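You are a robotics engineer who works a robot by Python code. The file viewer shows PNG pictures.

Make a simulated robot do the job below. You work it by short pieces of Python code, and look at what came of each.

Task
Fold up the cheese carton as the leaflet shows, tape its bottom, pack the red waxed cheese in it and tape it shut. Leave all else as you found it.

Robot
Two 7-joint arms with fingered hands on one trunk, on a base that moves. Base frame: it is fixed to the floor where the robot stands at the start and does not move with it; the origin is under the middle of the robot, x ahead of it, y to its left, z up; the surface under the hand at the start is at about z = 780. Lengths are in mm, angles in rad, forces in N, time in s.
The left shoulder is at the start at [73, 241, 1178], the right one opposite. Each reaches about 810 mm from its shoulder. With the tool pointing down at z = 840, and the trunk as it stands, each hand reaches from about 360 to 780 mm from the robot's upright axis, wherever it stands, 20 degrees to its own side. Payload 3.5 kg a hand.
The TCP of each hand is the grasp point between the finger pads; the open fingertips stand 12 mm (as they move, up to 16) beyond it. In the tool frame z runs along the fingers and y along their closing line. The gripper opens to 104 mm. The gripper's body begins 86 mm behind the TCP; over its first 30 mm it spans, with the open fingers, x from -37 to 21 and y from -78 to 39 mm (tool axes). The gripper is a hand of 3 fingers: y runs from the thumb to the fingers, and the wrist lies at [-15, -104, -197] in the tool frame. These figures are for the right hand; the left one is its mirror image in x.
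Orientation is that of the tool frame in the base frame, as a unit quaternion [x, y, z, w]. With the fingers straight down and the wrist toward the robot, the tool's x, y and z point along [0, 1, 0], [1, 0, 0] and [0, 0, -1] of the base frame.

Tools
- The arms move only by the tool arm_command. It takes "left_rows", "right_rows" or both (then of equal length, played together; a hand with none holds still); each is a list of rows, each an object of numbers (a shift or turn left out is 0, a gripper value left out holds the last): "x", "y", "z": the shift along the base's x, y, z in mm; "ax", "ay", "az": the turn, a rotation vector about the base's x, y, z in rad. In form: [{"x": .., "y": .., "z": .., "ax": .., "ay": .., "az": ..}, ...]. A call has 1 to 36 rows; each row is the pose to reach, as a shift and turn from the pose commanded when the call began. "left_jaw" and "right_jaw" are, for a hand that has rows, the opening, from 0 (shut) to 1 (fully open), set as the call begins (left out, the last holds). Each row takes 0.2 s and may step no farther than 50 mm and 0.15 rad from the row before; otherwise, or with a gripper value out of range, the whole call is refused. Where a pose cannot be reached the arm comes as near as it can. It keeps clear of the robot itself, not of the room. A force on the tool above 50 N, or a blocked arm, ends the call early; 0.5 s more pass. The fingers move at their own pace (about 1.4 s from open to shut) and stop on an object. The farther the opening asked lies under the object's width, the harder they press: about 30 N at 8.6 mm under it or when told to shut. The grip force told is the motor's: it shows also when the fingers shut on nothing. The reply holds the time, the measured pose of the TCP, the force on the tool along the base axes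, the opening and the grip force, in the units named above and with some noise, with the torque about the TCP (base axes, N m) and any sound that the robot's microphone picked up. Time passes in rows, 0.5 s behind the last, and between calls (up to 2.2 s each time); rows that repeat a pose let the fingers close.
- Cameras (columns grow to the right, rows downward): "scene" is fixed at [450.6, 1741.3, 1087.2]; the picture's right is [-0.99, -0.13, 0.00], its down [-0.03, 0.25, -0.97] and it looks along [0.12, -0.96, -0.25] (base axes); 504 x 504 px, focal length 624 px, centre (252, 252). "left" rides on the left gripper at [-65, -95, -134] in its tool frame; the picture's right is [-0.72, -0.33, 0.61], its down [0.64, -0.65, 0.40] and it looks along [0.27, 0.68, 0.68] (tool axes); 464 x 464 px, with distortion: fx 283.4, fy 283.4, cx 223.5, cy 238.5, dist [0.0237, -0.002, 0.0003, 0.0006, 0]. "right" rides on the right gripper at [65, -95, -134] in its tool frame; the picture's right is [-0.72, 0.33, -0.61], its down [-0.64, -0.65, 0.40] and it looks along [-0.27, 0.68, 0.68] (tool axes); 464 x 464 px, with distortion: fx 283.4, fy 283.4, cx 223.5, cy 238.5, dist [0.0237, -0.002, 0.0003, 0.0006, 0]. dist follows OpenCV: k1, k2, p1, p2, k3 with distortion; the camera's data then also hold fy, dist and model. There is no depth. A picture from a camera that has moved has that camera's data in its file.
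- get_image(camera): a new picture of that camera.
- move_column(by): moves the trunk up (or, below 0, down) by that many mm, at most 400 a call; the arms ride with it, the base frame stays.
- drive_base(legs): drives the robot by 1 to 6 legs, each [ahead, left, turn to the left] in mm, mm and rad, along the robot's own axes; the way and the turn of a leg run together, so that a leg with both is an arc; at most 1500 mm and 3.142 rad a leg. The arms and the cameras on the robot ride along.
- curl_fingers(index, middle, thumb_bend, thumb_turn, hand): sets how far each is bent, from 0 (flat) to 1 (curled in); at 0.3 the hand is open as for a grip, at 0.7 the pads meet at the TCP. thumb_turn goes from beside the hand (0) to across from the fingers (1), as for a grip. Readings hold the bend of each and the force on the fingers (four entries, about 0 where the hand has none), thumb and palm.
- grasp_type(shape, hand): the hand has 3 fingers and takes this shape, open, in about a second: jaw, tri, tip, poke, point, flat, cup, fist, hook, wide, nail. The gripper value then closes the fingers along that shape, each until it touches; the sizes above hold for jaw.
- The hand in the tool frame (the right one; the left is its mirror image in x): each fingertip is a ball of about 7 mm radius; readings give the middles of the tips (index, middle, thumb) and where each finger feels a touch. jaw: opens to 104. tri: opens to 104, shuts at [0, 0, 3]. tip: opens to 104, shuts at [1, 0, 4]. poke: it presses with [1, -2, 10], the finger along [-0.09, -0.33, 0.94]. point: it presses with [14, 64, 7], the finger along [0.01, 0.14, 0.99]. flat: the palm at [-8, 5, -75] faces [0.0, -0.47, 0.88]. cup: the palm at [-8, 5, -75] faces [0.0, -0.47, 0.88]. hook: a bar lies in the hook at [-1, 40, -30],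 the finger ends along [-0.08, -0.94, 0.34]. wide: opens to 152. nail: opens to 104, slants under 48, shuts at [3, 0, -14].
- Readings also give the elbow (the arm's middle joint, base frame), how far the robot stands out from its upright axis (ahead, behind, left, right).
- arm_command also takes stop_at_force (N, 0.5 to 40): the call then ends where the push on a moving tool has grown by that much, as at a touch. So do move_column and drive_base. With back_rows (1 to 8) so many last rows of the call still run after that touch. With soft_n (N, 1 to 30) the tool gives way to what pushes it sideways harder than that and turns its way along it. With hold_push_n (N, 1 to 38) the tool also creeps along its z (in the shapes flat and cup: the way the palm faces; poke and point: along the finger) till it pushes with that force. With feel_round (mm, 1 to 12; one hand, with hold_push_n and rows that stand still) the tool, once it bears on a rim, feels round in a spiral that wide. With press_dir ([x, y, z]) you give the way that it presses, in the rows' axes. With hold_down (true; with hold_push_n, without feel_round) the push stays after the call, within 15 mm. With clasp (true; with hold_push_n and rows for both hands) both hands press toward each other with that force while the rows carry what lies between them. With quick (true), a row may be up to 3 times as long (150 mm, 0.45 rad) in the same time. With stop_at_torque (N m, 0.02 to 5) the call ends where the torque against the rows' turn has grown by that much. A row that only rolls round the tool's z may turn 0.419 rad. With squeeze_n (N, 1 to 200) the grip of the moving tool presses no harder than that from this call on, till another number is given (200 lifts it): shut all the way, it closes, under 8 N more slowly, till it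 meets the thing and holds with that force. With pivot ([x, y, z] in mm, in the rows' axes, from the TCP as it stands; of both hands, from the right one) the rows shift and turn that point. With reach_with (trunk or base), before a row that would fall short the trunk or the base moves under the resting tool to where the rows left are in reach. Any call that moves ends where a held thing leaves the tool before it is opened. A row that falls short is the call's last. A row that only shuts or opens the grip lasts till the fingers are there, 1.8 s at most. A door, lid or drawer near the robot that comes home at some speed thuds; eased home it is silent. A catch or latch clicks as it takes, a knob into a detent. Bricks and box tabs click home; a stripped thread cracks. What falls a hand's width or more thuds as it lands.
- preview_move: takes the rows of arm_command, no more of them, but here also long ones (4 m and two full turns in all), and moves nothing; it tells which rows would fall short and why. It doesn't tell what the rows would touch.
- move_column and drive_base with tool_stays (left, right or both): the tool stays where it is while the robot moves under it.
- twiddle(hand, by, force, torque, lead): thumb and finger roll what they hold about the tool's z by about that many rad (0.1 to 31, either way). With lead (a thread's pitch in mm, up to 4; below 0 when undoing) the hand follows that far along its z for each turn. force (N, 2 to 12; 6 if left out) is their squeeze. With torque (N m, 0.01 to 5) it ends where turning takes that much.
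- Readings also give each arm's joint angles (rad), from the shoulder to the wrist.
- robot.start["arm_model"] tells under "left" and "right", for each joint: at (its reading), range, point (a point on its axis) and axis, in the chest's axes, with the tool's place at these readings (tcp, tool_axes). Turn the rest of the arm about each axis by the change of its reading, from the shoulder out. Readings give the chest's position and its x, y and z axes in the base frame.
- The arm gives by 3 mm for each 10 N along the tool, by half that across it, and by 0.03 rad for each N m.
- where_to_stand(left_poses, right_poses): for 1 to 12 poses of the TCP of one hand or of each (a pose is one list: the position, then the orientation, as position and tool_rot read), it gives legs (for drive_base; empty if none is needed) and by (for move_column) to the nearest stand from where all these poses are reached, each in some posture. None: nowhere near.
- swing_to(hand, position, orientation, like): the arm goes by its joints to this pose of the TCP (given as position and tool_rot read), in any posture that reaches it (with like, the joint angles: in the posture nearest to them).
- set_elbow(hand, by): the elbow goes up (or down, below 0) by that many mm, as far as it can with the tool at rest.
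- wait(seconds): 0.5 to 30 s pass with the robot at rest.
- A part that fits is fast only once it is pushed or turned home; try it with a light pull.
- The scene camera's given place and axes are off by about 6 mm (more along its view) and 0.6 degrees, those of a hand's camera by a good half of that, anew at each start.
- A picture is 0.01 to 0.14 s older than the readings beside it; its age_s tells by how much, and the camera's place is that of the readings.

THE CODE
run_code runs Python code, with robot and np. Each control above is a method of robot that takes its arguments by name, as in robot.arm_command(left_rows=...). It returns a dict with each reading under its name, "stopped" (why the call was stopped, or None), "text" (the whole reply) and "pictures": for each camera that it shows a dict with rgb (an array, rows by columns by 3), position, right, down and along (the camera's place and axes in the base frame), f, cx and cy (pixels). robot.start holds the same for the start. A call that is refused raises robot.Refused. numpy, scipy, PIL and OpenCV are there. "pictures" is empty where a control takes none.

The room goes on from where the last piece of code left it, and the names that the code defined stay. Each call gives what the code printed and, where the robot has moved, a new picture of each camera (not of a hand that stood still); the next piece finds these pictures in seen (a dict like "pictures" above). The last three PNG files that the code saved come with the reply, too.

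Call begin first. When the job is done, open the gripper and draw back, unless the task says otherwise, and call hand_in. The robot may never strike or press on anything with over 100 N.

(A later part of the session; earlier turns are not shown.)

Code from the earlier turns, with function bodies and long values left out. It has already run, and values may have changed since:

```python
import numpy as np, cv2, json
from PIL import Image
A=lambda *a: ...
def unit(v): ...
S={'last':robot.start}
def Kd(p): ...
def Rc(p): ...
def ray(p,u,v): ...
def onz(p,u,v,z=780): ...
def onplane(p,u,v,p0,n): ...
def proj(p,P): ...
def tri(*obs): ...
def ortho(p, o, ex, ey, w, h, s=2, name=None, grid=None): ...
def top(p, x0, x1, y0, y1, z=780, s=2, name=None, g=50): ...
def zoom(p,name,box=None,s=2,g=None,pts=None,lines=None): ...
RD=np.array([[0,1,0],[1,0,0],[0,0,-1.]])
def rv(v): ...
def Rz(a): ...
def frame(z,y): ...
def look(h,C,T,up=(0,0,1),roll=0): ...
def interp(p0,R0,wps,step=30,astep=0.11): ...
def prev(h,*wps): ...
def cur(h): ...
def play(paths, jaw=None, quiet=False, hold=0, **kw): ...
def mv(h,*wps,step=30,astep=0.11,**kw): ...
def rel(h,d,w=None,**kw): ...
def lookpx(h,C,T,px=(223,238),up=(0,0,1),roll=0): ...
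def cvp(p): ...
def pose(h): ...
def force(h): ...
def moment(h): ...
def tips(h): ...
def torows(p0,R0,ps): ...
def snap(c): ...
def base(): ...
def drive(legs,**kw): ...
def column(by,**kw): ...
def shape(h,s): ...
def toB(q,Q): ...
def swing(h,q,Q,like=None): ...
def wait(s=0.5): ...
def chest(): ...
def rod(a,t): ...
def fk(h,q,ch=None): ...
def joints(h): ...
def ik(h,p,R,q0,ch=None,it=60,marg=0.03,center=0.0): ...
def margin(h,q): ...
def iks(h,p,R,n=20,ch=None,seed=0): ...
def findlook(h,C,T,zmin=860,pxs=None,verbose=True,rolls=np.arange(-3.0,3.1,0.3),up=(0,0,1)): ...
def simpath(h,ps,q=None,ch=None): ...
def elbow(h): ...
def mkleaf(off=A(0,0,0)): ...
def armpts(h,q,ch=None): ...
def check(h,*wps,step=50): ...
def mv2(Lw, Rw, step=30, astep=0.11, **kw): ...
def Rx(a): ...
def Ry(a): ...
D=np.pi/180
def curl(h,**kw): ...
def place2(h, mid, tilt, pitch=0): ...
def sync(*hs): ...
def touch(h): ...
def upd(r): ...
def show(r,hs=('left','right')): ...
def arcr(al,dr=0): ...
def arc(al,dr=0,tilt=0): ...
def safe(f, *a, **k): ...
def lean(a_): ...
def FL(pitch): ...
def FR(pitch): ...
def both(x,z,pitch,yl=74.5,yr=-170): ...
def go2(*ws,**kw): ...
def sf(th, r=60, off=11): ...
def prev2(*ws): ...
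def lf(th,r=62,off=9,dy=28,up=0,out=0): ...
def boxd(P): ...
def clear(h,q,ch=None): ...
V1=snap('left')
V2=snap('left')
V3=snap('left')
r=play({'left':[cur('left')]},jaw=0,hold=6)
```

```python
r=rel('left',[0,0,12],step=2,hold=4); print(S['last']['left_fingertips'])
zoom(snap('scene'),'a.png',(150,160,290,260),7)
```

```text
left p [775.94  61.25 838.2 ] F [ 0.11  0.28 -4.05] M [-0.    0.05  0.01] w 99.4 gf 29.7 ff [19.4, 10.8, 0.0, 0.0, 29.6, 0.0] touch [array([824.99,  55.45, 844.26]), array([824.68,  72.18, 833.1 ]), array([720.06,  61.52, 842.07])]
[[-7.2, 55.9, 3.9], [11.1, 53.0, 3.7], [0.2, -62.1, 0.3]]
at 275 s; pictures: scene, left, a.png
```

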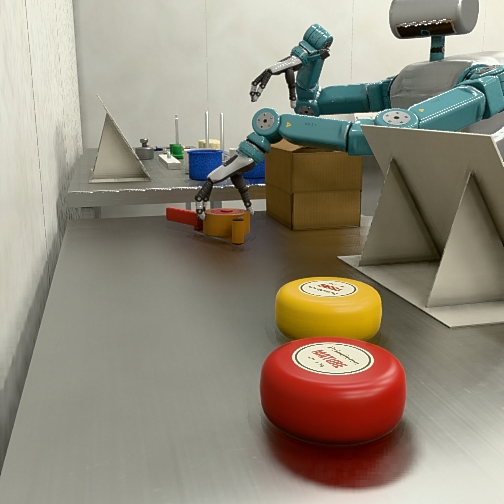

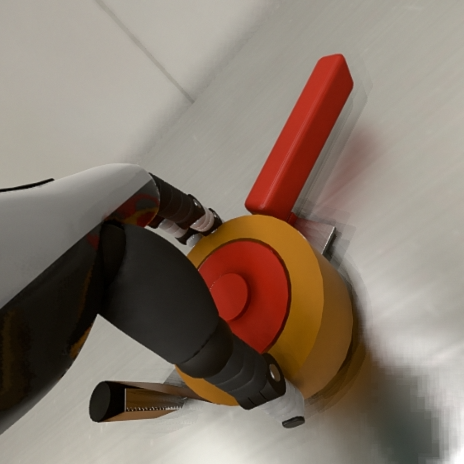

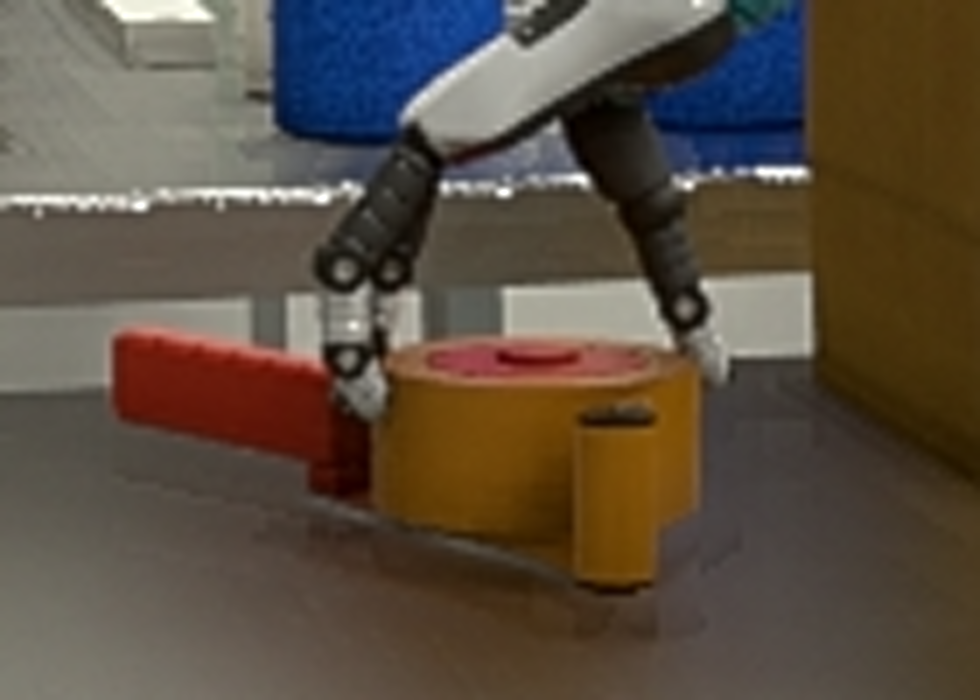

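```python
H0=snap('left'); t0=S['last']['clock']
shape('right','hook')
for j in (0.6,0.3,0.0):
    play({'right':[cur('right')]},jaw=j,hold=2,quiet=True); print(j,S['last']['right_bend'],S['last']['right_fingertips'],S['last']['right_gripper_width'])
zoom(snap('scene'),'a.png',(230,10,380,130),7)
shape('right','fist'); print(S['last']['right_bend'])
shape('right','cup'); print(S['last']['right_bend'])
wait(2); print(S['last']['left_touch'],S['last']['clock']-t0)
H1=snap('left')
Image.fromarray(cv2.resize(np.clip(128+2*(H1['rgb'].astype(int)-H0['rgb']),0,255).astype(np.uint8),None,fx=1.5,fy=1.5)).save('b.png')
```

```text
right p [ 549.98 -331.91 1088.8 ] F [ 0.57  0.64 -0.6 ] M [ 0.04 -0.01  0.  ] w 40.0 gf 0.0 ff [0.1, 0.0, 0.0, 0.0, 0.0, 0.0]  
[[8.0, 35.7, -15.5], [-9.8, 38.8, -7.9], [48.2, 50.1, -42.1]]
0.6 [0.78, 0.76, 0.76, 0.14] [[6.5, 14.5, -28.5], [-9.5, 16.2, -25.3], [48.7, 48.4, -40.5]] 23.5
0.3 [0.86, 0.84, 0.73, 0.13] [[7.4, 6.9, -41.1], [-10.8, 7.9, -37.0], [50.3, 49.0, -41.8]] 12.4
0.0 [1.0, 0.99, 0.8, 0.13] [[7.5, 3.3, -58.2], [-10.5, 1.6, -55.4], [41.0, 51.8, -42.7]] 0.2
right p [ 549.88 -331.87 1088.8 ] F [-0.19  0.07  0.8 ] M [ 0.01 -0.02 -0.02] w 0.2 gf 0.1 ff [0.0, 0.0, 0.1, 0.0, 0.0, 0.1]  
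[[5.0, -5.5, -55.6], [-10.3, -7.4, -52.1], [20.6, 21.3, -18.6]]
[0.99, 0.96, 0.9, 0.64]
right p [ 549.98 -331.91 1088.7 ] F [-1.37 -0.22  0.4 ] M [-0.04 -0.03  0.01] w 51.9 gf 0.1 ff [0.0, 0.1, 0.0, 0.0, 0.0, 0.0]  
[[18.6, 96.8, -25.9], [-9.8, 102.2, -14.8], [53.0, 38.3, -32.5]]
[0.0, 0.03, 0.8, 0.32]
left p [775.94  61.25 838.  ] F [ 0.   -0.08 -4.01] M [ 0.03  0.05 -0.02] w 100.4 gf 29.7 ff [19.4, 11.6, 0.2, 0.0, 30.2, 0.0] touch [array([825.69,  55.25, 844.05]), array([825.78,  72.88, 832.8 ]), array([719.96,  62.72, 842.08])]
right p [ 549.98 -331.91 1088.7 ] F [ 0.05  0.01 -0.15] M [-0.01 -0.03  0.  ] w 58.8 gf 0.1 ff [0.0, 0.1, 0.0, 0.0, 0.0, 0.0]  
[[-6.1, 49.7, -6.4], [11.5, 49.9, 4.9], [1.6, -56.0, -3.7]] 10.399999999999977
at 285 s; pictures: scene, right, a.png, b.png
```

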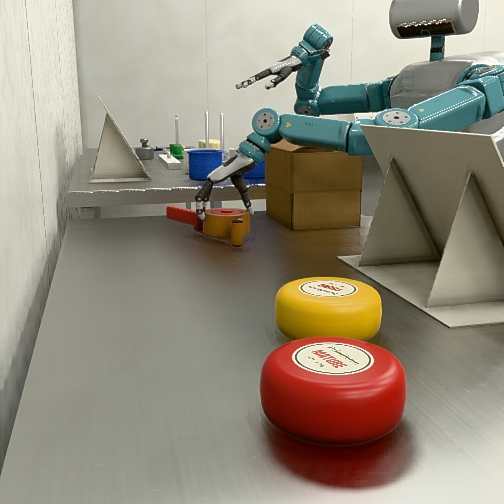

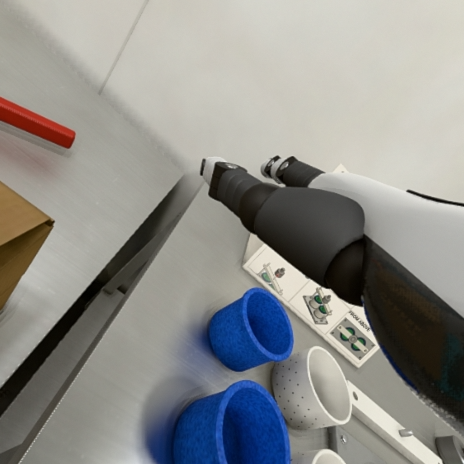

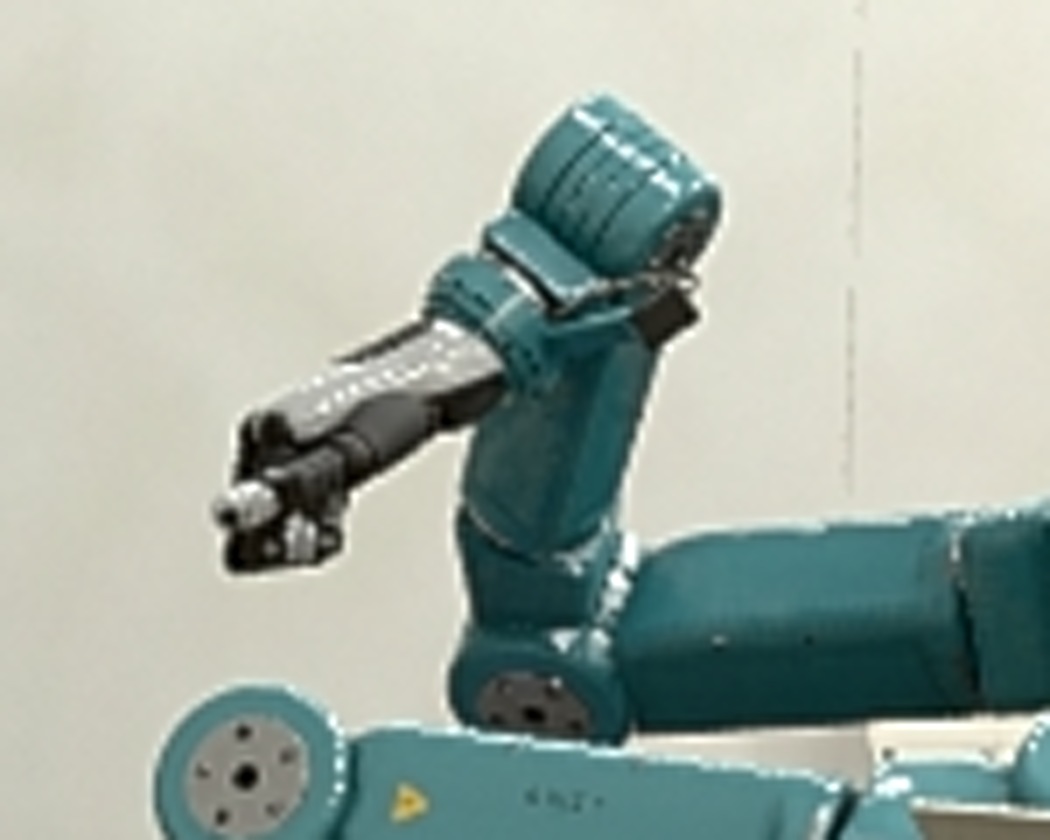

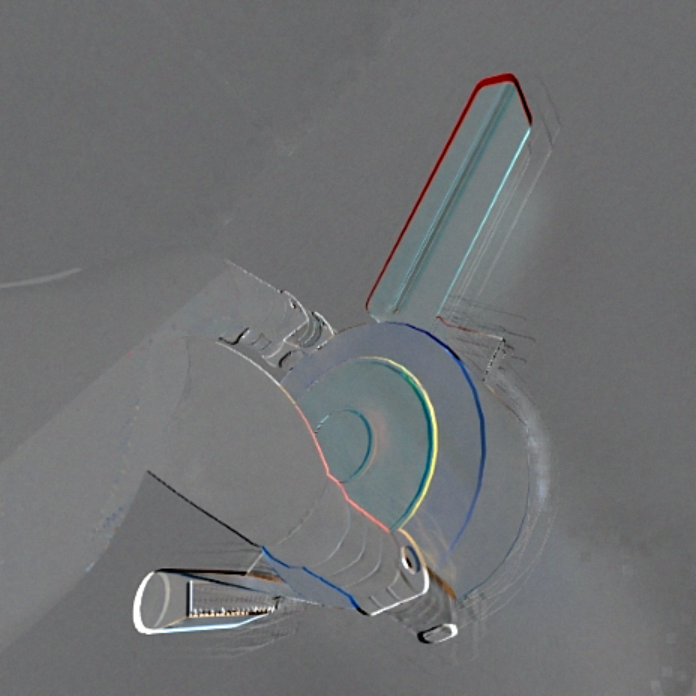

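```python
RG0=np.array([[1,0,0],[0,0,-1],[0,1,0.]])      # columns: forward, open side, up
hG=A(0.480,0,0.877); nG=A(0.877,0,-0.480); ROOT=A(46,5,160.5); ROLLC=A(-1.5,0,121.5); BLADE=A(-18,0,22.5)
def gripN(s=45,sign=1):
    a=A(0,-1,0); n=nG*sign; y=0.88*a-0.47*n; z=0.47*a+0.88*n; R=frame(z,y)
    return ROOT+hG*s-R@A(0,13.1,-60.5),R      # tool in gun frame
def toolof(G,T): return G[0]+G[1]@T[0],G[1]@T[1]
def parkG(c,psi): R=Rz(psi)@RG0; return A(c[0],c[1],809)-R@ROLLC,R
RT0=np.array([[0,-1,0],[1,0,0],[0,0,1.]])      # forward=+y, open side=-x, up=+z
def tapeG(x,y,z,phi): return A(x,y,z),Rx(-phi)@RT0
def chest_at(bx,by,z=1227):
    k=np.interp(z,[1085,1117,1182,1227,1282],[88,76,52,39,24.5]); pit=np.interp(z,[1085,1182,1282],[0.24,0.148,0.07])
    return A(bx+k,by,z),Ry(pit)
for sign in (1,-1):
    T=gripN(45,sign); print('sign',sign)
    for psi in (-119,-100):
        q,Q=toolof(parkG([400,150],psi*D),T)
        for b in ((-120,150),(-120,300)):
            s=iks('right',q,Q,n=10,ch=chest_at(*b)); print(' pick',psi,b,q,[(o[0],round(o[1],2)) for o in s if o[0][0]>-0.2][:2])
    for y,z,ph in ((-229,920,-25),(-100,986,0),(47,900,25)):
        q,Q=toolof(tapeG(512,y,z,ph*D),T); s=iks('right',q,Q,n=10,ch=chest_at(-90,50)); print(' tape',q,[(o[0],round(o[1],2)) for o in s if o[0][0]>-0.2][:2])
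```

```text
sign 1
 pick -119 (-120, 150) [297.55  68.07 797.05] [(array([ 1.23, -0.07, -1.78,  1.07,  1.1 , -1.63, -0.3 ]), 0.34), (array([ 0.85, -0.11, -1.12,  1.07,  0.36, -1.9 , -0.61]), 0.1)]
 pick -119 (-120, 300) [297.55  68.07 797.05] [(array([ 1.26,  0.4 , -1.8 ,  1.49,  1.04, -1.58, -0.33]), 0.43), (array([ 1.16,  0.42, -1.65,  1.49, -2.21,  1.66,  2.76]), 0.24)]
 pick -100 (-120, 150) [329.81  39.18 797.05] [(array([ 1.24,  0.05, -1.79,  1.24, -2.18,  1.58,  2.59]), 0.42), (array([ 1.23,  0.06, -1.77,  1.24,  0.95, -1.59, -0.56]), 0.41)]
 pick -100 (-120, 300) [329.81  39.18 797.05] [(array([ 1.19,  0.52, -1.71,  1.57,  0.83, -1.55, -0.67]), 0.46), (array([ 1.18,  0.52, -1.69,  1.58, -2.32,  1.56,  2.47]), 0.45)]
 tape [ 523.95 -192.83 1125.96] [(array([ 0.54,  0.8 , -0.3 ,  1.8 ,  1.01, -0.38,  1.42]), 0.71), (array([ 0.5 ,  0.67, -0.15,  1.8 , -2.08,  0.51, -1.89]), 0.71)]
 tape [ 523.95   19.82 1157.38] [(array([ 0.92,  0.33, -0.64,  1.91,  0.23, -1.05,  1.64]), 0.6), (array([ 2.32,  0.35, -2.48,  1.91, -0.01, -0.8 , -2.76]), 0.09)]
 tape [ 523.95  228.03 1004.68] [(array([ 1.11, -0.18, -1.23,  1.18, -0.19, -1.05,  1.86]), 0.22), (array([ 1.7 , -0.23, -2.08,  1.18, -2.79,  0.99, -0.55]), 0.07)]
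sign -1
 pick -119 (-120, 150) [298.19 187.14 797.05] [(array([ 0.9 ,  0.39, -1.34,  1.59, -2.09,  1.09, -0.48]), 0.77), (array([ 0.51,  0.17, -0.75,  1.59,  0.7 , -1.46,  2.35]), 0.55)]
 pick -119 (-120, 300) [298.19 187.14 797.05] [(array([ 0.67,  0.73, -1.01,  1.73, -1.97,  1.16, -0.83]), 0.78), (array([ 0.53,  0.64, -0.79,  1.73,  1.07, -1.3 ,  2.24]), 0.71)]
 pick -100 (-120, 150) [291.65 151.97 797.05] [(array([ 0.94,  0.43, -1.32,  1.49, -1.87,  1.17, -0.98]), 0.83), (array([ 0.83,  0.39, -1.14,  1.49,  1.17, -1.28,  2.12]), 0.72)]
 pick -100 (-120, 300) [291.65 151.97 797.05] [(array([ 0.81,  0.77, -1.12,  1.57, -1.74,  1.22, -1.29]), 0.78), (array([ 0.8 ,  0.76, -1.1 ,  1.57,  1.39, -1.23,  1.85]), 0.77)]
 tape [ 523.95 -311.65 1133.63] [(array([ 1.16,  0.86, -1.19,  1.92, -0.34, -1.41, -0.14]), 0.59), (array([ 0.57,  0.23, -0.2 ,  1.92, -0.6 , -1.  , -0.95]), 0.59)]
 tape [ 523.95  -84.62 1214.55] [(array([ 1.28,  0.21, -1.26,  1.65, -0.62, -1.66, -0.72]), 0.34), (array([ 0.82, -0.12, -0.65,  1.65,  2.04,  1.2 ,  2.03]), 0.28)]
 tape [ 523.95  157.52 1100.64] []
at 285 s; pictures: none, as the robot has not moved
```

```python
shape('right','jaw')
sync()
mv('left',(A(770,85,900),RD),(A(730,130,980),RD),step=15,quiet=True); print(clear('left',joints('left')),S['last']['left_touch'])
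column(110); print(S['last']['left_touch'])
sync(); RP=Rz(-112*D)@RD
check('left',(A(620,130,1090),RD),(A(560,140,1090),Rz(-60*D)@RD),(A(500,150,1090),RP))
```

```text
right p [ 549.88 -331.87 1088.7 ] F [ 0.46  0.36 -0.3 ] M [ 0.02  0.01 -0.02] w 97.6 gf 0.0 ff [0.0, 0.1, 0.0, 0.1, 0.0, 0.0]  
[[5.9, 62.3, 1.0], [-10.5, 66.7, 3.4], [5.1, -54.8, 3.3]]
(57, 227, 80) [[-6.1, 48.6, -4.4], [10.7, 48.2, 5.0], [0.4, -56.9, -1.5]]
left p [ 731.04  129.97 1087.9 ] F [ 0.09  0.5  -4.6 ] M [ 0.01  0.06 -0.02] w 100.6 gf 29.4 ff [18.1, 11.5, 0.0, 0.1, 28.2, 0.0] touch [array([ 779.64,  124.2 , 1092.14]), array([ 779.65,  141.2 , 1083.53]), array([ 673.84,  131.04, 1089.44])]
right p [ 548.87 -331.15 1197.5 ] F [ 0.26  0.11 -0.3 ] M [-0.04 -0.03 -0.01] w 96.8 gf 0.1 ff [0.1, 0.0, 0.1, 0.0, 0.0, 0.1]  
chest [126.2, -55.5, 1226.8] [-321.0, 433.0]
[[-5.8, 48.6, -4.1], [11.2, 48.6, 4.5], [1.1, -57.2, -1.7]]
left maxerr 0.0 0.0 margin 0.31 clear leaf/table [ 98 302 137] q [ 1.52  0.93 -1.13  1.57  2.1  -1.69 -1.21] elbow [ 318.33  368.76 1204.12]
    every row is in reach
at 291 s; pictures: scene, right, left
```

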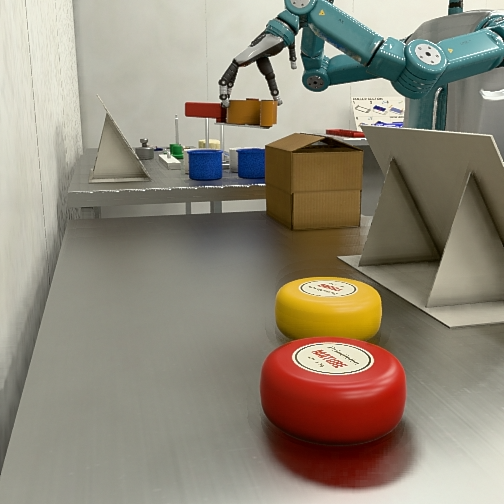

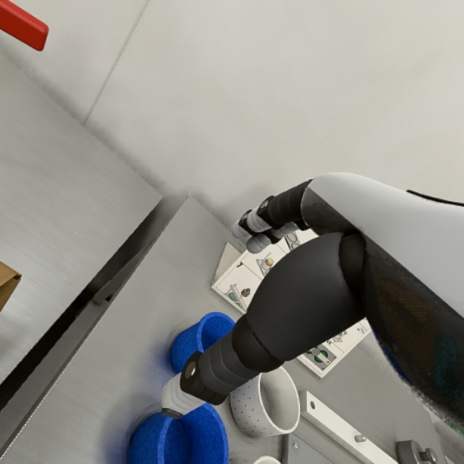

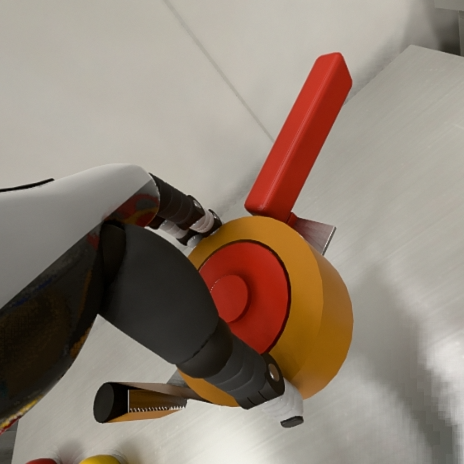

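```python
r=mv('left',(A(620,135,1088),Rz(-30*D)@RD),(A(520,145,1088),RP),step=15,astep=0.09); print(clear('left',joints('left')),S['last']['left_touch'])
check('left',(A(460,148,960),RP),(A(440,148,845),RP))
r=mv('left',(A(460,148,960),RP),(A(440,148,845),RP),step=15); print(clear('left',joints('left')),S['last']['left_touch'])
```

```text
left p [ 519.76  145.85 1089.6 ] F [-0.66 -0.6  -4.1 ] M [ 0.01 -0.02  0.  ] w 99.0 gf 29.8 ff [16.7, 11.6, 0.0, 0.1, 26.5, 0.0] touch [array([ 496.64,  102.47, 1093.71]), array([ 511.52,   97.17, 1084.28]), array([ 542.24,  198.24, 1090.2 ])]
(99, 334, 146) [[-5.1, 48.9, -4.1], [10.7, 48.2, 5.3], [1.1, -57.0, -0.6]]
left maxerr 0.0 0.0 margin 0.32 clear leaf/table [30 97 65] q [ 0.92  1.   -1.15  1.69  1.81 -1.26 -1.47] elbow [ 261.06  382.23 1105.48]
    every row is in reach
left p [439.39 148.66 847.5 ] F [-0.25  1.28 -3.8 ] M [ 0.06 -0.04  0.04] w 99.0 gf 30.3 ff [16.0, 11.5, 0.0, 0.0, 25.9, 0.1] touch [array([416.06, 105.32, 851.51]), array([431.7 , 100.03, 841.88]), array([460.73, 202.05, 847.81])]
(30, 100, 67) [[-5.5, 48.9, -4.1], [11.0, 48.0, 5.5], [-0.1, -57.5, -0.2]]
at 303 s; pictures: scene, left
```

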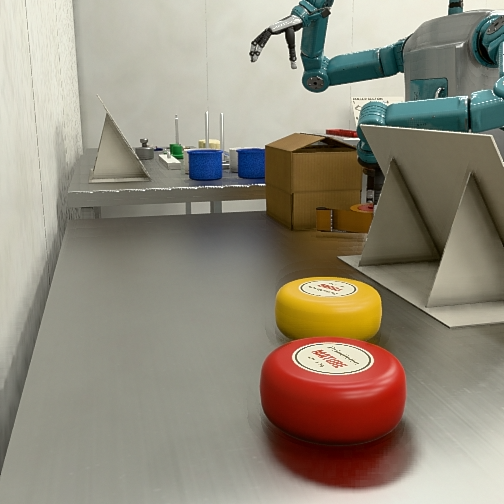

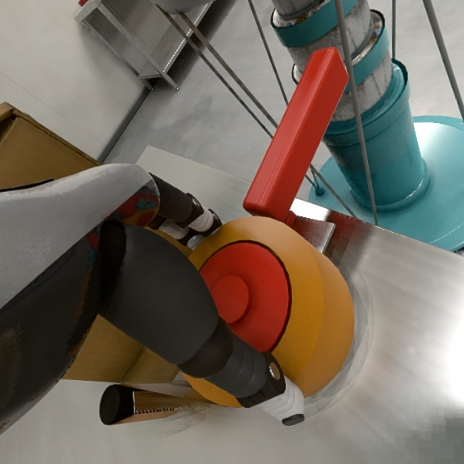

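```python
sync(); mv('left',(A(402,148,840),RP),step=10,quiet=True)
r=mv('left',(A(402,148,824),RP),step=2,stop_at_force=3.5)
r=rel('left',[0,0,-1],hold=2)
r=play({'left':[cur('left')]},jaw=0.9,hold=4)
sync(); mv('left',(A(402,148,880),RP),(A(400,150,950),RP),step=12,quiet=True)
K1=snap('left'); top(K1,200,560,20,260,z=834,s=2.6,name='a.png',g=20)
```

```text
STOPPED: stopped in row 6 (left hand): the force on the tool changed by as much as was asked; the c
left p [401.47 147.78 834.2 ] F [ 0.74  0.25 -2.4 ] M [ 0.09 -0.08  0.01] w 99.7 gf 29.8 ff [15.1, 12.4, 0.0, 0.0, 25.7, 0.0] touch [array([378.03, 103.93, 839.09]), array([392.86,  97.86, 829.22]), array([424.21, 200.17, 834.47])]
left p [401.47 147.78 834.1 ] F [-0.4   0.43 -0.9 ] M [ 0.08 -0.14  0.02] w 99.7 gf 30.1 ff [15.3, 12.3, 0.0, 0.0, 26.0, 0.0] touch [array([378.08, 104.56, 839.38]), array([392.91,  98.5 , 829.32]), array([423.81, 200.23, 834.77])]
left p [401.66 148.25 831.9 ] F [-0.21 -0.1   0.2 ] M [-0.01  0.    0.  ] w 137.4 gf 0.1 ff [0.0, 0.0, 0.0, 0.0, 0.1, 0.0]
at 314 s; pictures: scene, left, a.png
```

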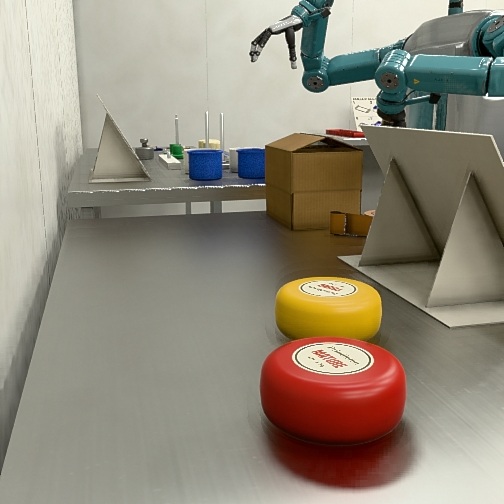

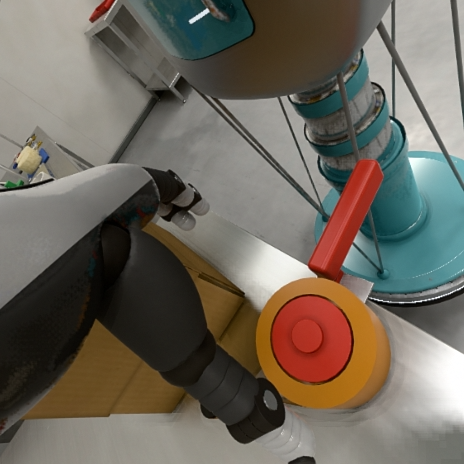

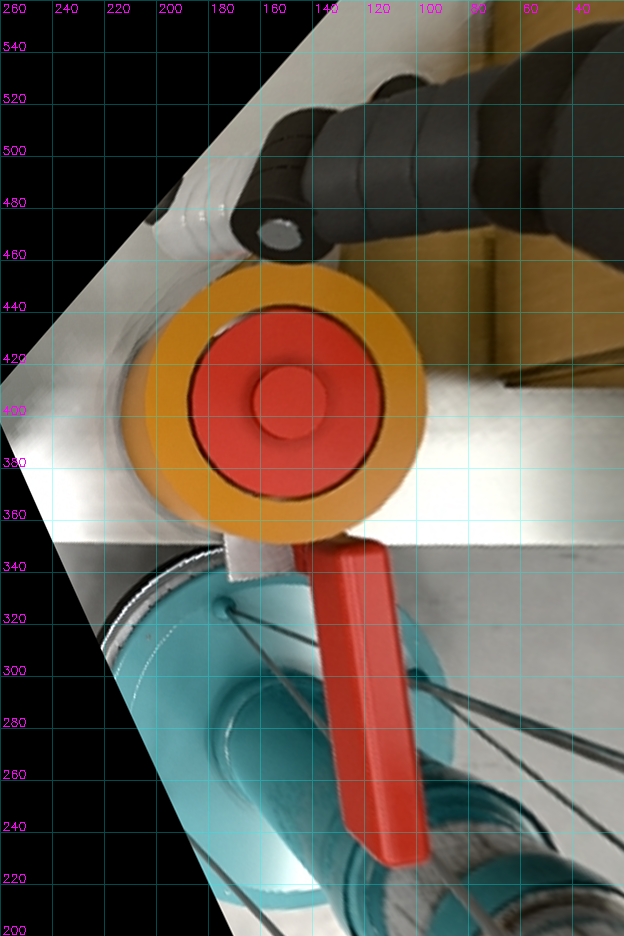

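```python
mv('left',(A(450,150,1120),Rz(-70*D)@RD),(A(480,150,1180),Rz(-30*D)@RD),quiet=True); shape('left','jaw')
drive([[-175,0,0],[0,318,0]])
for C in ([230,330,1080],[200,350,1050],[250,380,1100]):
    o=findlook('left',C,[310,120,815],zmin=880)
    if o: check('left',o)
```

```text
left p [ 479.48  148.8  1180.  ] F [ 0.37 -0.15 -0.2 ] M [0.01 0.01 0.01] w 95.7 gf 0.1 ff [0.1, 0.0, 0.0, 0.1, 0.0, 0.1]  
[[-5.8, 59.4, 2.5], [10.8, 58.8, 4.0], [-1.6, -59.9, 0.9]]
left p [ 308.77  460.14 1180.1 ] F [ 0.1  -0.57  0.  ] M [-0.04 -0.02  0.01] w 94.7 gf 0.1 ff [0.0, 0.1, 0.0, 0.0, 0.0, 0.1]  
right p [ 376.6   -21.88 1198.  ] F [-0.12  0.8   1.  ] M [0.   0.   0.02] w 96.8 gf 0.0 ff [0.0, 0.1, 0.0, 0.0, 0.1, 0.1]  
base [-114.54  213.75   -0.  ]
1.28 [300.78 318.52 918.55] [-0.28  0.07 -0.96] (300, 130) 0.3 [ 1.07  0.7  -1.14  1.97  1.15 -1.33  0.39]
1.46 [339.68 276.19 952.4 ] [-0.02 -0.22 -0.97] (370, 230) 0.3 [ 0.98  0.75 -1.06  2.04  1.01 -0.97  0.38]
1.47 [325.71 290.45 936.89] [-0.14 -0.31 -0.94] (370, 230) -0.0 [ 0.93  0.8  -1.06  2.07  0.97 -0.98  0.68]
left maxerr 0.0 0.0 margin 0.3 clear leaf/table [104 167 246] q [ 1.23  0.74 -1.34  1.97  1.21 -1.2   0.45] elbow [ 166.55  636.77 1125.65]
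    every row is in reach
1.46 [304.29 322.08 910.18] [-0.04  0.06 -1.  ] (300, 130) 0.6 [ 0.96  0.78 -1.12  2.11  0.95 -1.18  0.27]
1.74 [320.18 291.88 934.3 ] [ 0.05 -0.33 -0.94] (370, 230) 0.3 [ 0.81  0.88 -1.04  2.15  0.84 -0.77  0.51]
1.78 [323.53 311.21 929.82] [ 0.18  0.14 -0.97] (300, 130) 0.9 [ 1.02  0.74 -1.15  2.14  0.86 -1.2   0.09]
left maxerr 0.0 0.0 margin 0.24 clear leaf/table [106 162 256] q [ 1.12  0.82 -1.3   2.11  0.97 -1.08  0.35] elbow [ 141.45  655.47 1110.53]
    every row is in reach
1.26 [292.99 356.12 930.33] [-0.44 -0.06 -0.89] (300, 130) -0.0 [ 1.03  0.82 -1.04  1.9   1.4  -1.31  0.32]
1.34 [320.32 351.26 940.51] [-0.26  0.06 -0.96] (300, 130) 0.3 [ 1.09  0.77 -1.05  1.9   1.33 -1.31  0.1 ]
1.4 [340.97 320.96 960.55] [-0.17 -0.33 -0.93] (370, 230) -0.0 [ 0.94  0.87 -0.96  1.97  1.3  -0.94  0.31]
left maxerr 0.0 0.0 margin 0.34 clear leaf/table [110 174 291] q [ 1.18  0.87 -1.24  1.9   1.47 -1.2   0.33] elbow [ 140.71  665.53 1128.94]
    every row is in reach
at 326 s; pictures: scene, right, left
```

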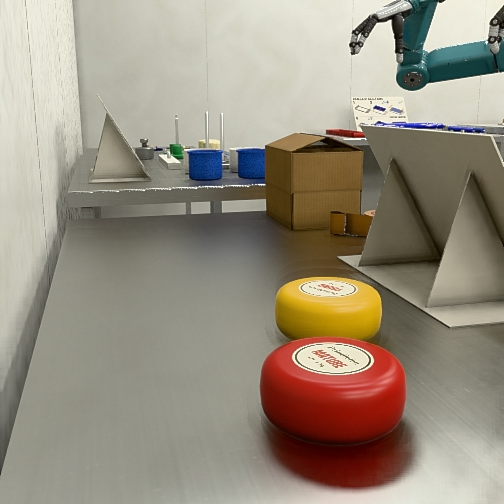

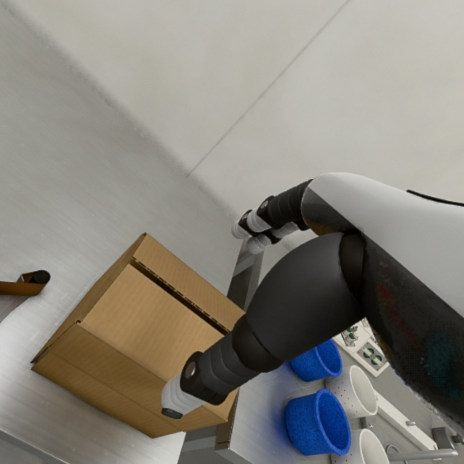

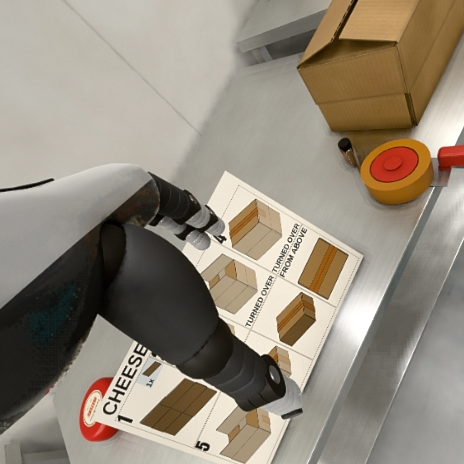

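```python
mv('left',o,quiet=True); K2=snap('left'); top(K2,200,560,20,260,z=834,s=2.6,name='a.png',g=20)
curl('right',index=0.0,middle=0.0,thumb_bend=0.0,thumb_turn=1.0)
T=gripN(48,1); G=parkG([405.5,150],-111.3*D); q,Q=toolof(G,T); print(q,Q)
nW=G[1]@nG
check('right',(A(330,60,1100),Rz(70*D)@RD),(q-nW*30+A(0,0,170),Q),(q-nW*30,Q),(q,Q))
```

```text
right p [ 376.64  -21.79 1197.8 ] F [-0.12 -0.05  0.09] M [-0.05  0.01  0.  ] w 141.2 gf 0.1 ff [0.0, 0.0, 0.0, 0.1, 0.0, 0.0]  
[0.16, 0.07, 0.01, 0.99] [[9.5, 77.0, -7.0], [-11.2, 98.7, -13.0], [2.4, -79.1, -7.7]]
[311.98  54.7  797.05] [[-0.99 -0.06  0.11]
 [-0.13  0.47 -0.87]
 [ 0.   -0.88 -0.47]]
right maxerr 0.0 0.0 margin 0.29 clear leaf/table [148  28  98] q [ 1.31  0.17 -1.9   1.36  1.1  -1.54 -0.34] elbow [ 222.19  -53.56 1107.73]
    every row is in reach
at 333 s; pictures: scene, right, left, a.png
```

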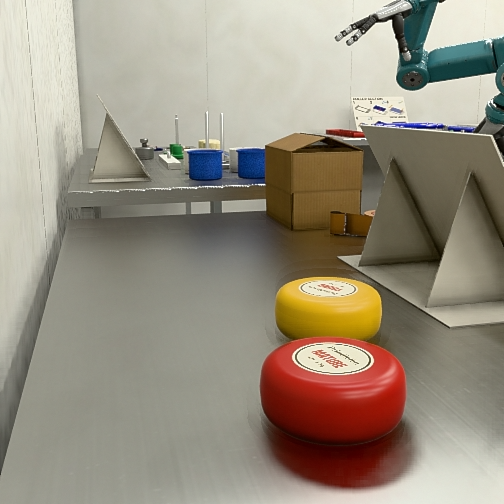

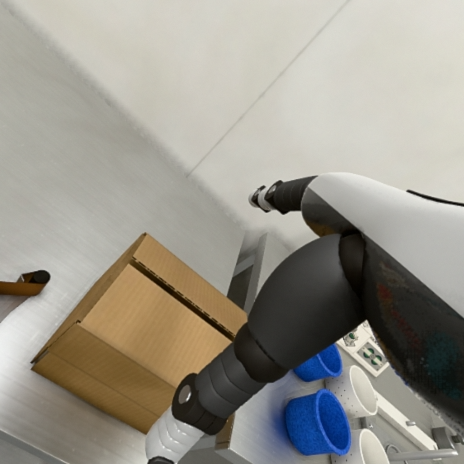

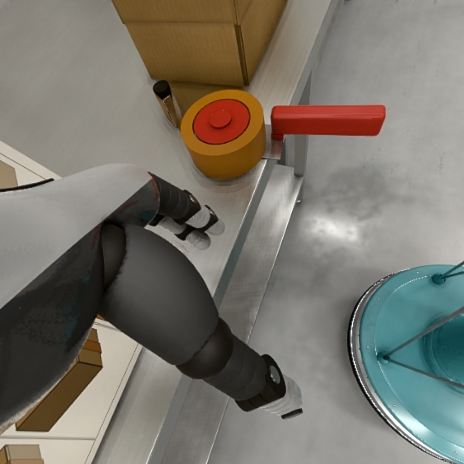

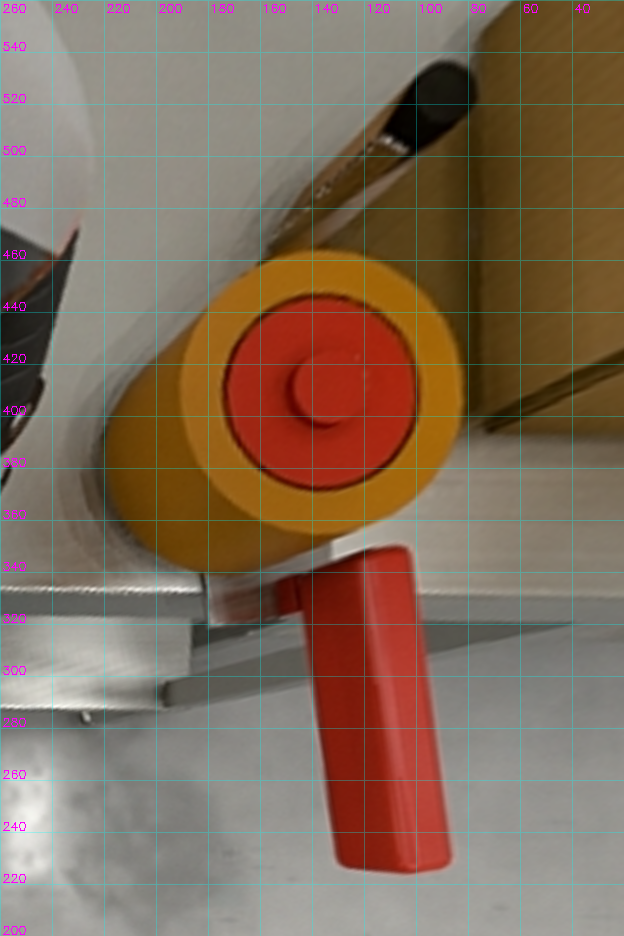

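```python
LEAF=mkleaf(A(3,-13,0)); BOX=dict(x0=422,x1=610,y0=-230,y1=22,z=1012)
G=parkG([409,137],-112.2*D); T=gripN(50,1); q,Q=toolof(G,T); nW=G[1]@nG
curl('right',index=0.0,middle=0.0)
sync(); mv('right',(A(330,60,1100),Rz(70*D)@RD),(q-nW*25+A(0,0,170),Q),quiet=True)
sync(); r=mv('right',(q-nW*25,Q),step=12,stop_at_force=3)
a=snap('right'); zoom(a,'a.png',None,2)
```

```text
right p [ 376.6   -21.88 1197.8 ] F [-0.1   0.06 -0.33] M [-0.03 -0.02  0.01] w 160.4 gf 0.1 ff [0.0, 0.1, 0.1, 0.1, 0.0, 0.1]  
[0.0, 0.0, 0.06, 0.98] [[11.8, 96.7, -24.8], [-11.5, 106.6, -20.7], [1.8, -77.4, -8.4]]
right p [309.15  67.98 796.3 ] F [0.37 0.39 0.  ] M [0.01 0.04 0.  ] w 160.4 gf 0.1 ff [0.1, 0.0, 0.0, 0.0, 0.0, 0.0]
at 349 s; pictures: scene, right, a.png
```

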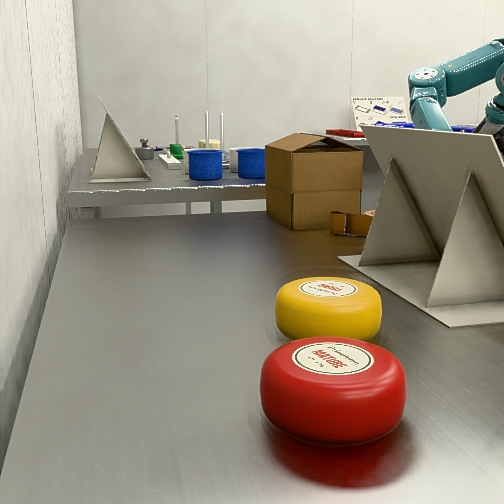

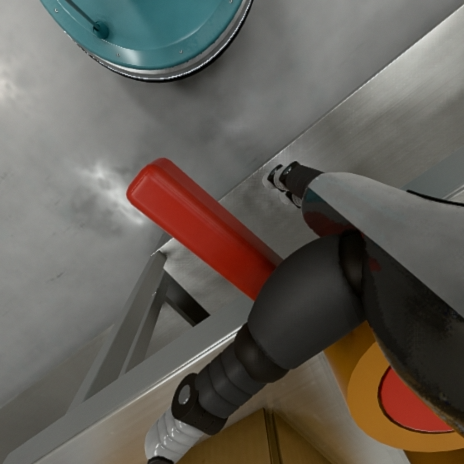

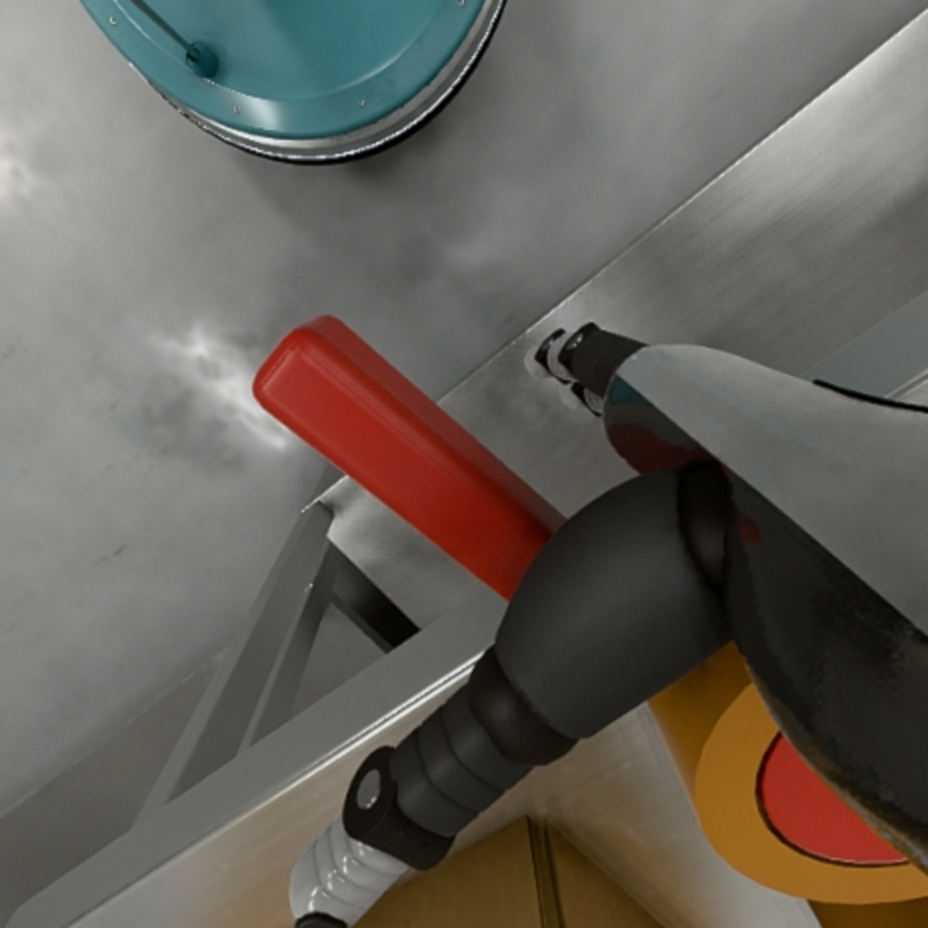

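```python
r=mv('right',(q,Q),step=3,stop_at_force=3)
curl('right',index=0.5,middle=0.5)
curl('right',index=0.75,middle=0.75); print(S['last'].get('right_touch'))
a=snap('left'); zoom(a,'a.png',(130,30,430,230),3.5)
```

```text
right p [313.18  42.79 796.6 ] F [0.96 0.81 0.1 ] M [-0.05 -0.04 -0.01] w 160.4 gf 0.0 ff [0.0, 0.0, 0.1, 0.1, 0.0, 0.0]  
right p [313.04  43.28 796.5 ] F [-0.31  0.01 -0.23] M [-0.02 -0.   -0.01] w 121.2 gf 0.6 ff [0.7, 0.0, 0.0, 0.0, 0.0, 0.1] touch [array([296.52, 106.1 , 792.64]), None, None]
[0.33, 0.32, 0.0, 0.99] [[7.4, 57.8, 0.9], [-11.4, 54.5, 8.4], [1.8, -77.4, -8.4]]
right p [313.06  43.05 796.4 ] F [-0.14  0.02 -1.2 ] M [-0.07 -0.06  0.04] w 69.9 gf 0.2 ff [1.3, 0.2, 0.0, 0.0, 0.0, 0.0] touch [array([297.89,  84.33, 792.84]), None, None]
[0.72, 0.74, 0.0, 0.99] [[7.2, 5.5, -1.0], [-11.1, -0.4, -4.2], [1.8, -77.4, -8.4]]
[[10.6, 23.2, -36.0], None, None]
at 356 s; pictures: scene, right, a.png
```

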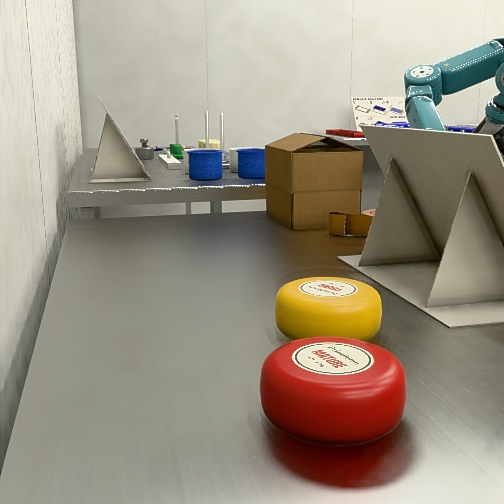

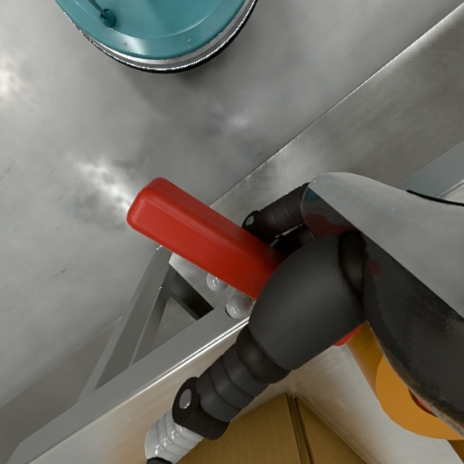

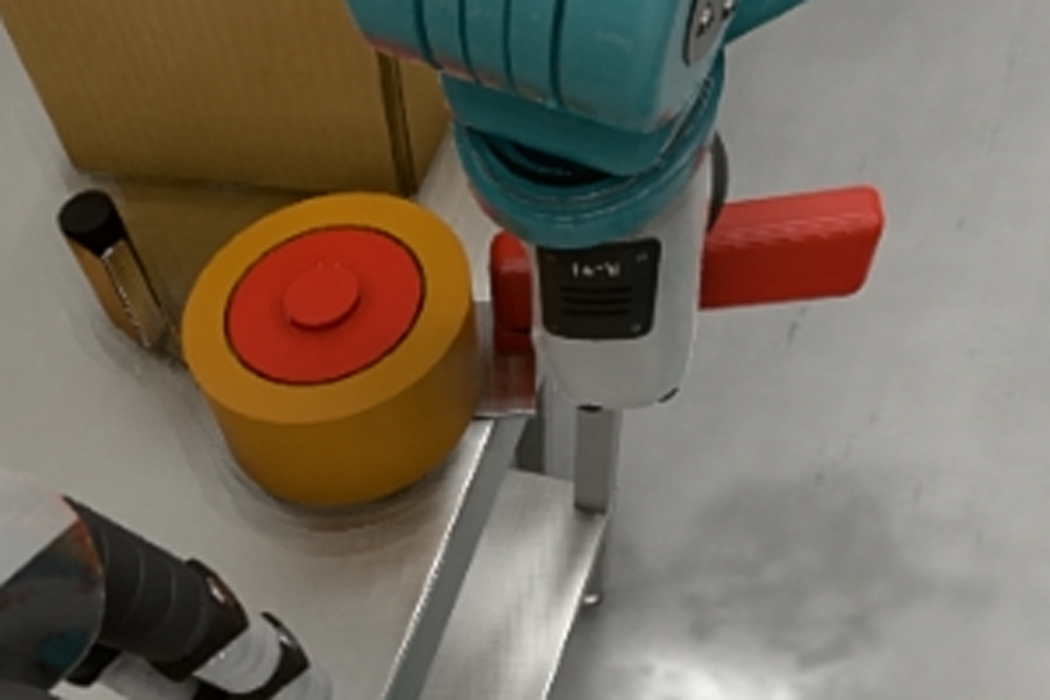

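```python
sync(); p,Q=cur('right')
r=mv('right',(p+A(0,0,-7),Q),(p+A(0,0,-7)+nW*10,Q),step=3,stop_at_force=3)
curl('right',index=0.87,middle=0.87); print(S['last'].get('right_touch'))
curl('right',index=1.0,middle=1.0); print(S['last'].get('right_touch'))
wait(1); print(S['last'].get('right_touch'),S['last']['right_fingertips'],S['last']['right_bend'])
a=snap('left'); zoom(a,'a.png',(130,30,430,230),3.5)
```

```text
right p [313.06  32.86 788.8 ] F [-0.07 -0.19 -1.  ] M [ 0.01 -0.01 -0.05] w 58.4 gf 0.8 ff [1.3, 0.0, 0.1, 0.0, 0.0, 0.0] touch [array([301.65,  54.38, 792.24]), None, None]
right p [313.87  32.75 789.7 ] F [-0.16 -0.14 -1.34] M [-0.02  0.01 -0.01] w 44.6 gf 1.0 ff [1.0, 0.1, 0.1, 0.1, 0.0, 0.0] touch [array([305.3 ,  56.78, 807.56]), None, None]
[0.84, 0.85, 0.0, 0.99] [[4.2, -20.7, -21.3], [-10.2, -14.9, -26.5], [1.8, -77.4, -8.4]]
[[5.9, -4.1, -30.3], None, None]
right p [313.65  32.73 789.7 ] F [-0.6  -0.16 -0.96] M [-0.01 -0.02  0.02] w 52.6 gf 1.9 ff [0.5, 3.9, 0.1, 0.0, 0.1, 0.0] touch [array([297.96,  94.39, 803.04]), array([317.33,  77.8 , 829.77]), None]
[0.89, 0.97, 0.0, 0.99] [[4.4, -16.9, -35.5], [-10.4, -17.2, -52.7], [1.8, -77.4, -8.4]]
[[8.8, 17.8, -61.9], [-8.7, -14.5, -58.0], None]
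left p [292.54 355.81 931.  ] F [-0.12  0.   -0.03] M [-0.04 -0.03 -0.03] w 94.7 gf 0.1 ff [0.0, 0.0, 0.0, 0.1, 0.0, 0.0]  
right p [313.78  32.79 789.7 ] F [-0.79 -0.25 -1.31] M [-0.06 -0.03  0.05] w 64.4 gf 3.1 ff [2.9, 2.6, 0.1, 0.0, 0.0, 0.1] touch [array([302.17,  76.11, 823.46]), array([317.31, 100.81, 802.84]), None]
[[6.7, -9.0, -55.0], [-11.0, 20.0, -65.5], None] [[5.4, -12.3, -50.1], [-9.6, -15.6, -54.0], [1.8, -77.4, -8.4]] [0.96, 0.98, 0.0, 0.99]
at 364 s; pictures: scene, right, a.png
```

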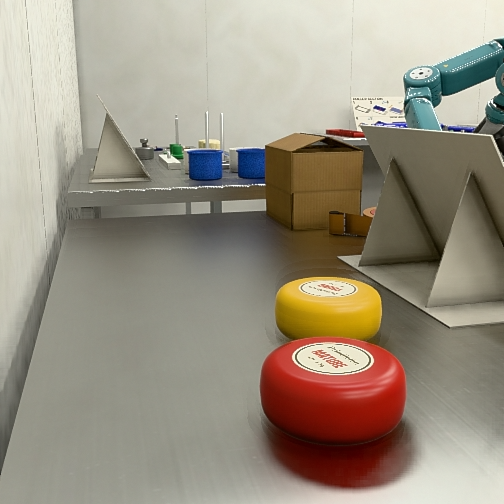

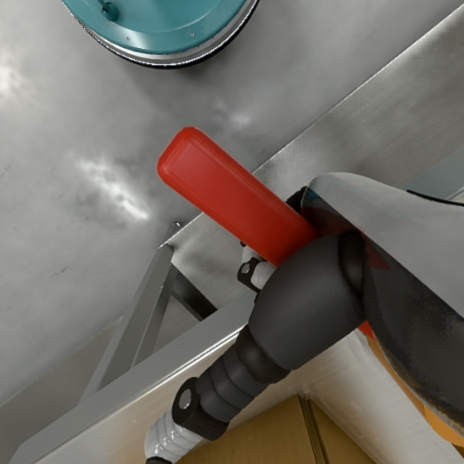

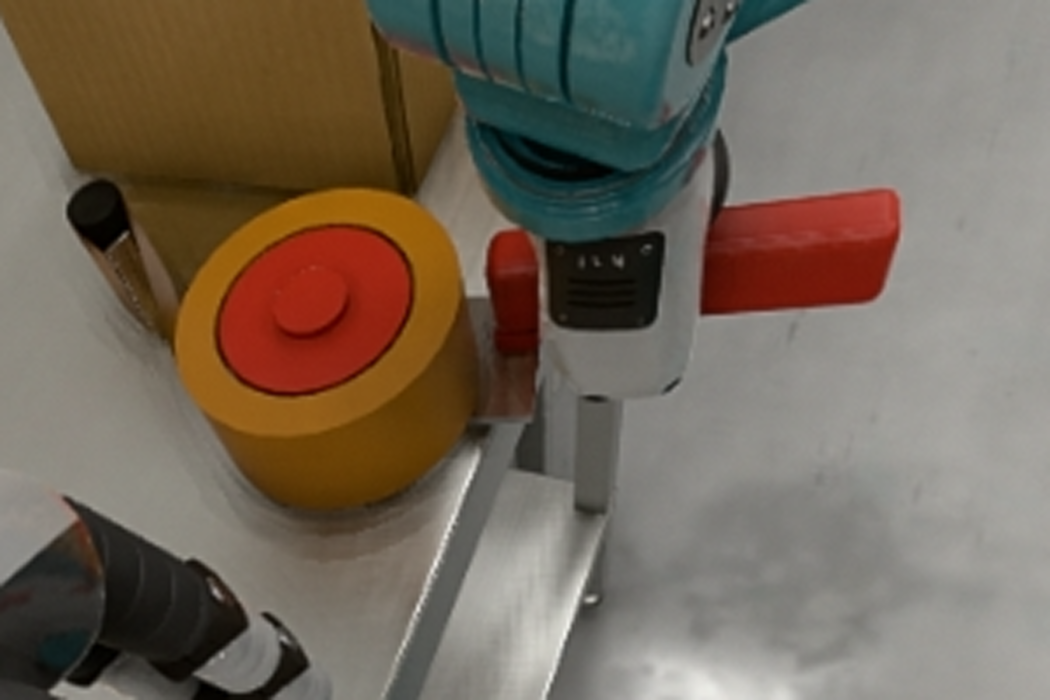

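```python
curl('right',thumb_bend=0.6); print(S['last'].get('right_touch'))
curl('right',thumb_bend=1.0); print(S['last'].get('right_touch'))
wait(1); print(S['last'].get('right_touch'),S['last']['right_fingertips'],S['last']['right_bend'])
a=snap('left'); zoom(a,'a.png',(130,30,430,230),3.5)
```

```text
right p [313.97  32.72 789.5 ] F [-0.59 -0.08  0.09] M [-0.23 -0.03 -0.04] w 49.3 gf 26.0 ff [18.8, 8.0, 0.0, 0.1, 18.9, 6.5] touch [array([295.99, 101.42, 802.89]), array([316.74, 105.71, 801.55]), array([300.79,  82.69, 837.68])]
[0.98, 0.99, 0.35, 1.0] [[6.3, -7.2, -54.8], [-9.8, -15.3, -56.3], [-5.5, -28.3, 4.5]]
[[9.9, 20.8, -68.5], [-11.2, 22.9, -69.5], [7.2, -18.9, -67.7]]
right p [313.78  32.79 789.2 ] F [-0.19  0.16  0.01] M [-0.26  0.21  0.02] w 47.9 gf 33.7 ff [23.4, 7.3, 0.0, 0.1, 26.0, 10.7] touch [array([295.85, 103.35, 801.9 ]), array([315.95, 105.37, 801.82]), array([297.23,  83.32, 837.8 ])]
[0.98, 0.99, 0.37, 0.95] [[6.0, -6.2, -54.6], [-9.8, -15.3, -56.3], [3.4, -23.6, 3.9]]
[[9.6, 22.3, -69.8], [-10.6, 22.1, -69.5], [10.8, -18.8, -68.7]]
left p [292.63 355.77 930.9 ] F [ 0.19 -0.16  0.  ] M [-0.01  0.01  0.01] w 94.7 gf 0.1 ff [0.0, 0.1, 0.0, 0.0, 0.1, 0.0]  
right p [313.69  32.83 789.2 ] F [-0.35 -0.   -0.08] M [-0.26  0.2   0.03] w 48.5 gf 35.2 ff [24.3, 7.6, 0.0, 0.0, 27.3, 10.9] touch [array([295.15, 103.38, 802.55]), array([315.28, 105.08, 801.16]), array([296.7 ,  83.75, 838.76])]
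[[10.5, 21.8, -70.1], [-9.7, 22.6, -69.0], [11.5, -19.4, -69.5]] [[6.0, -6.2, -54.6], [-9.8, -15.3, -56.3], [5.7, -25.9, 5.0]] [0.98, 0.99, 0.35, 0.95]
at 370 s; pictures: scene, right, a.png
```

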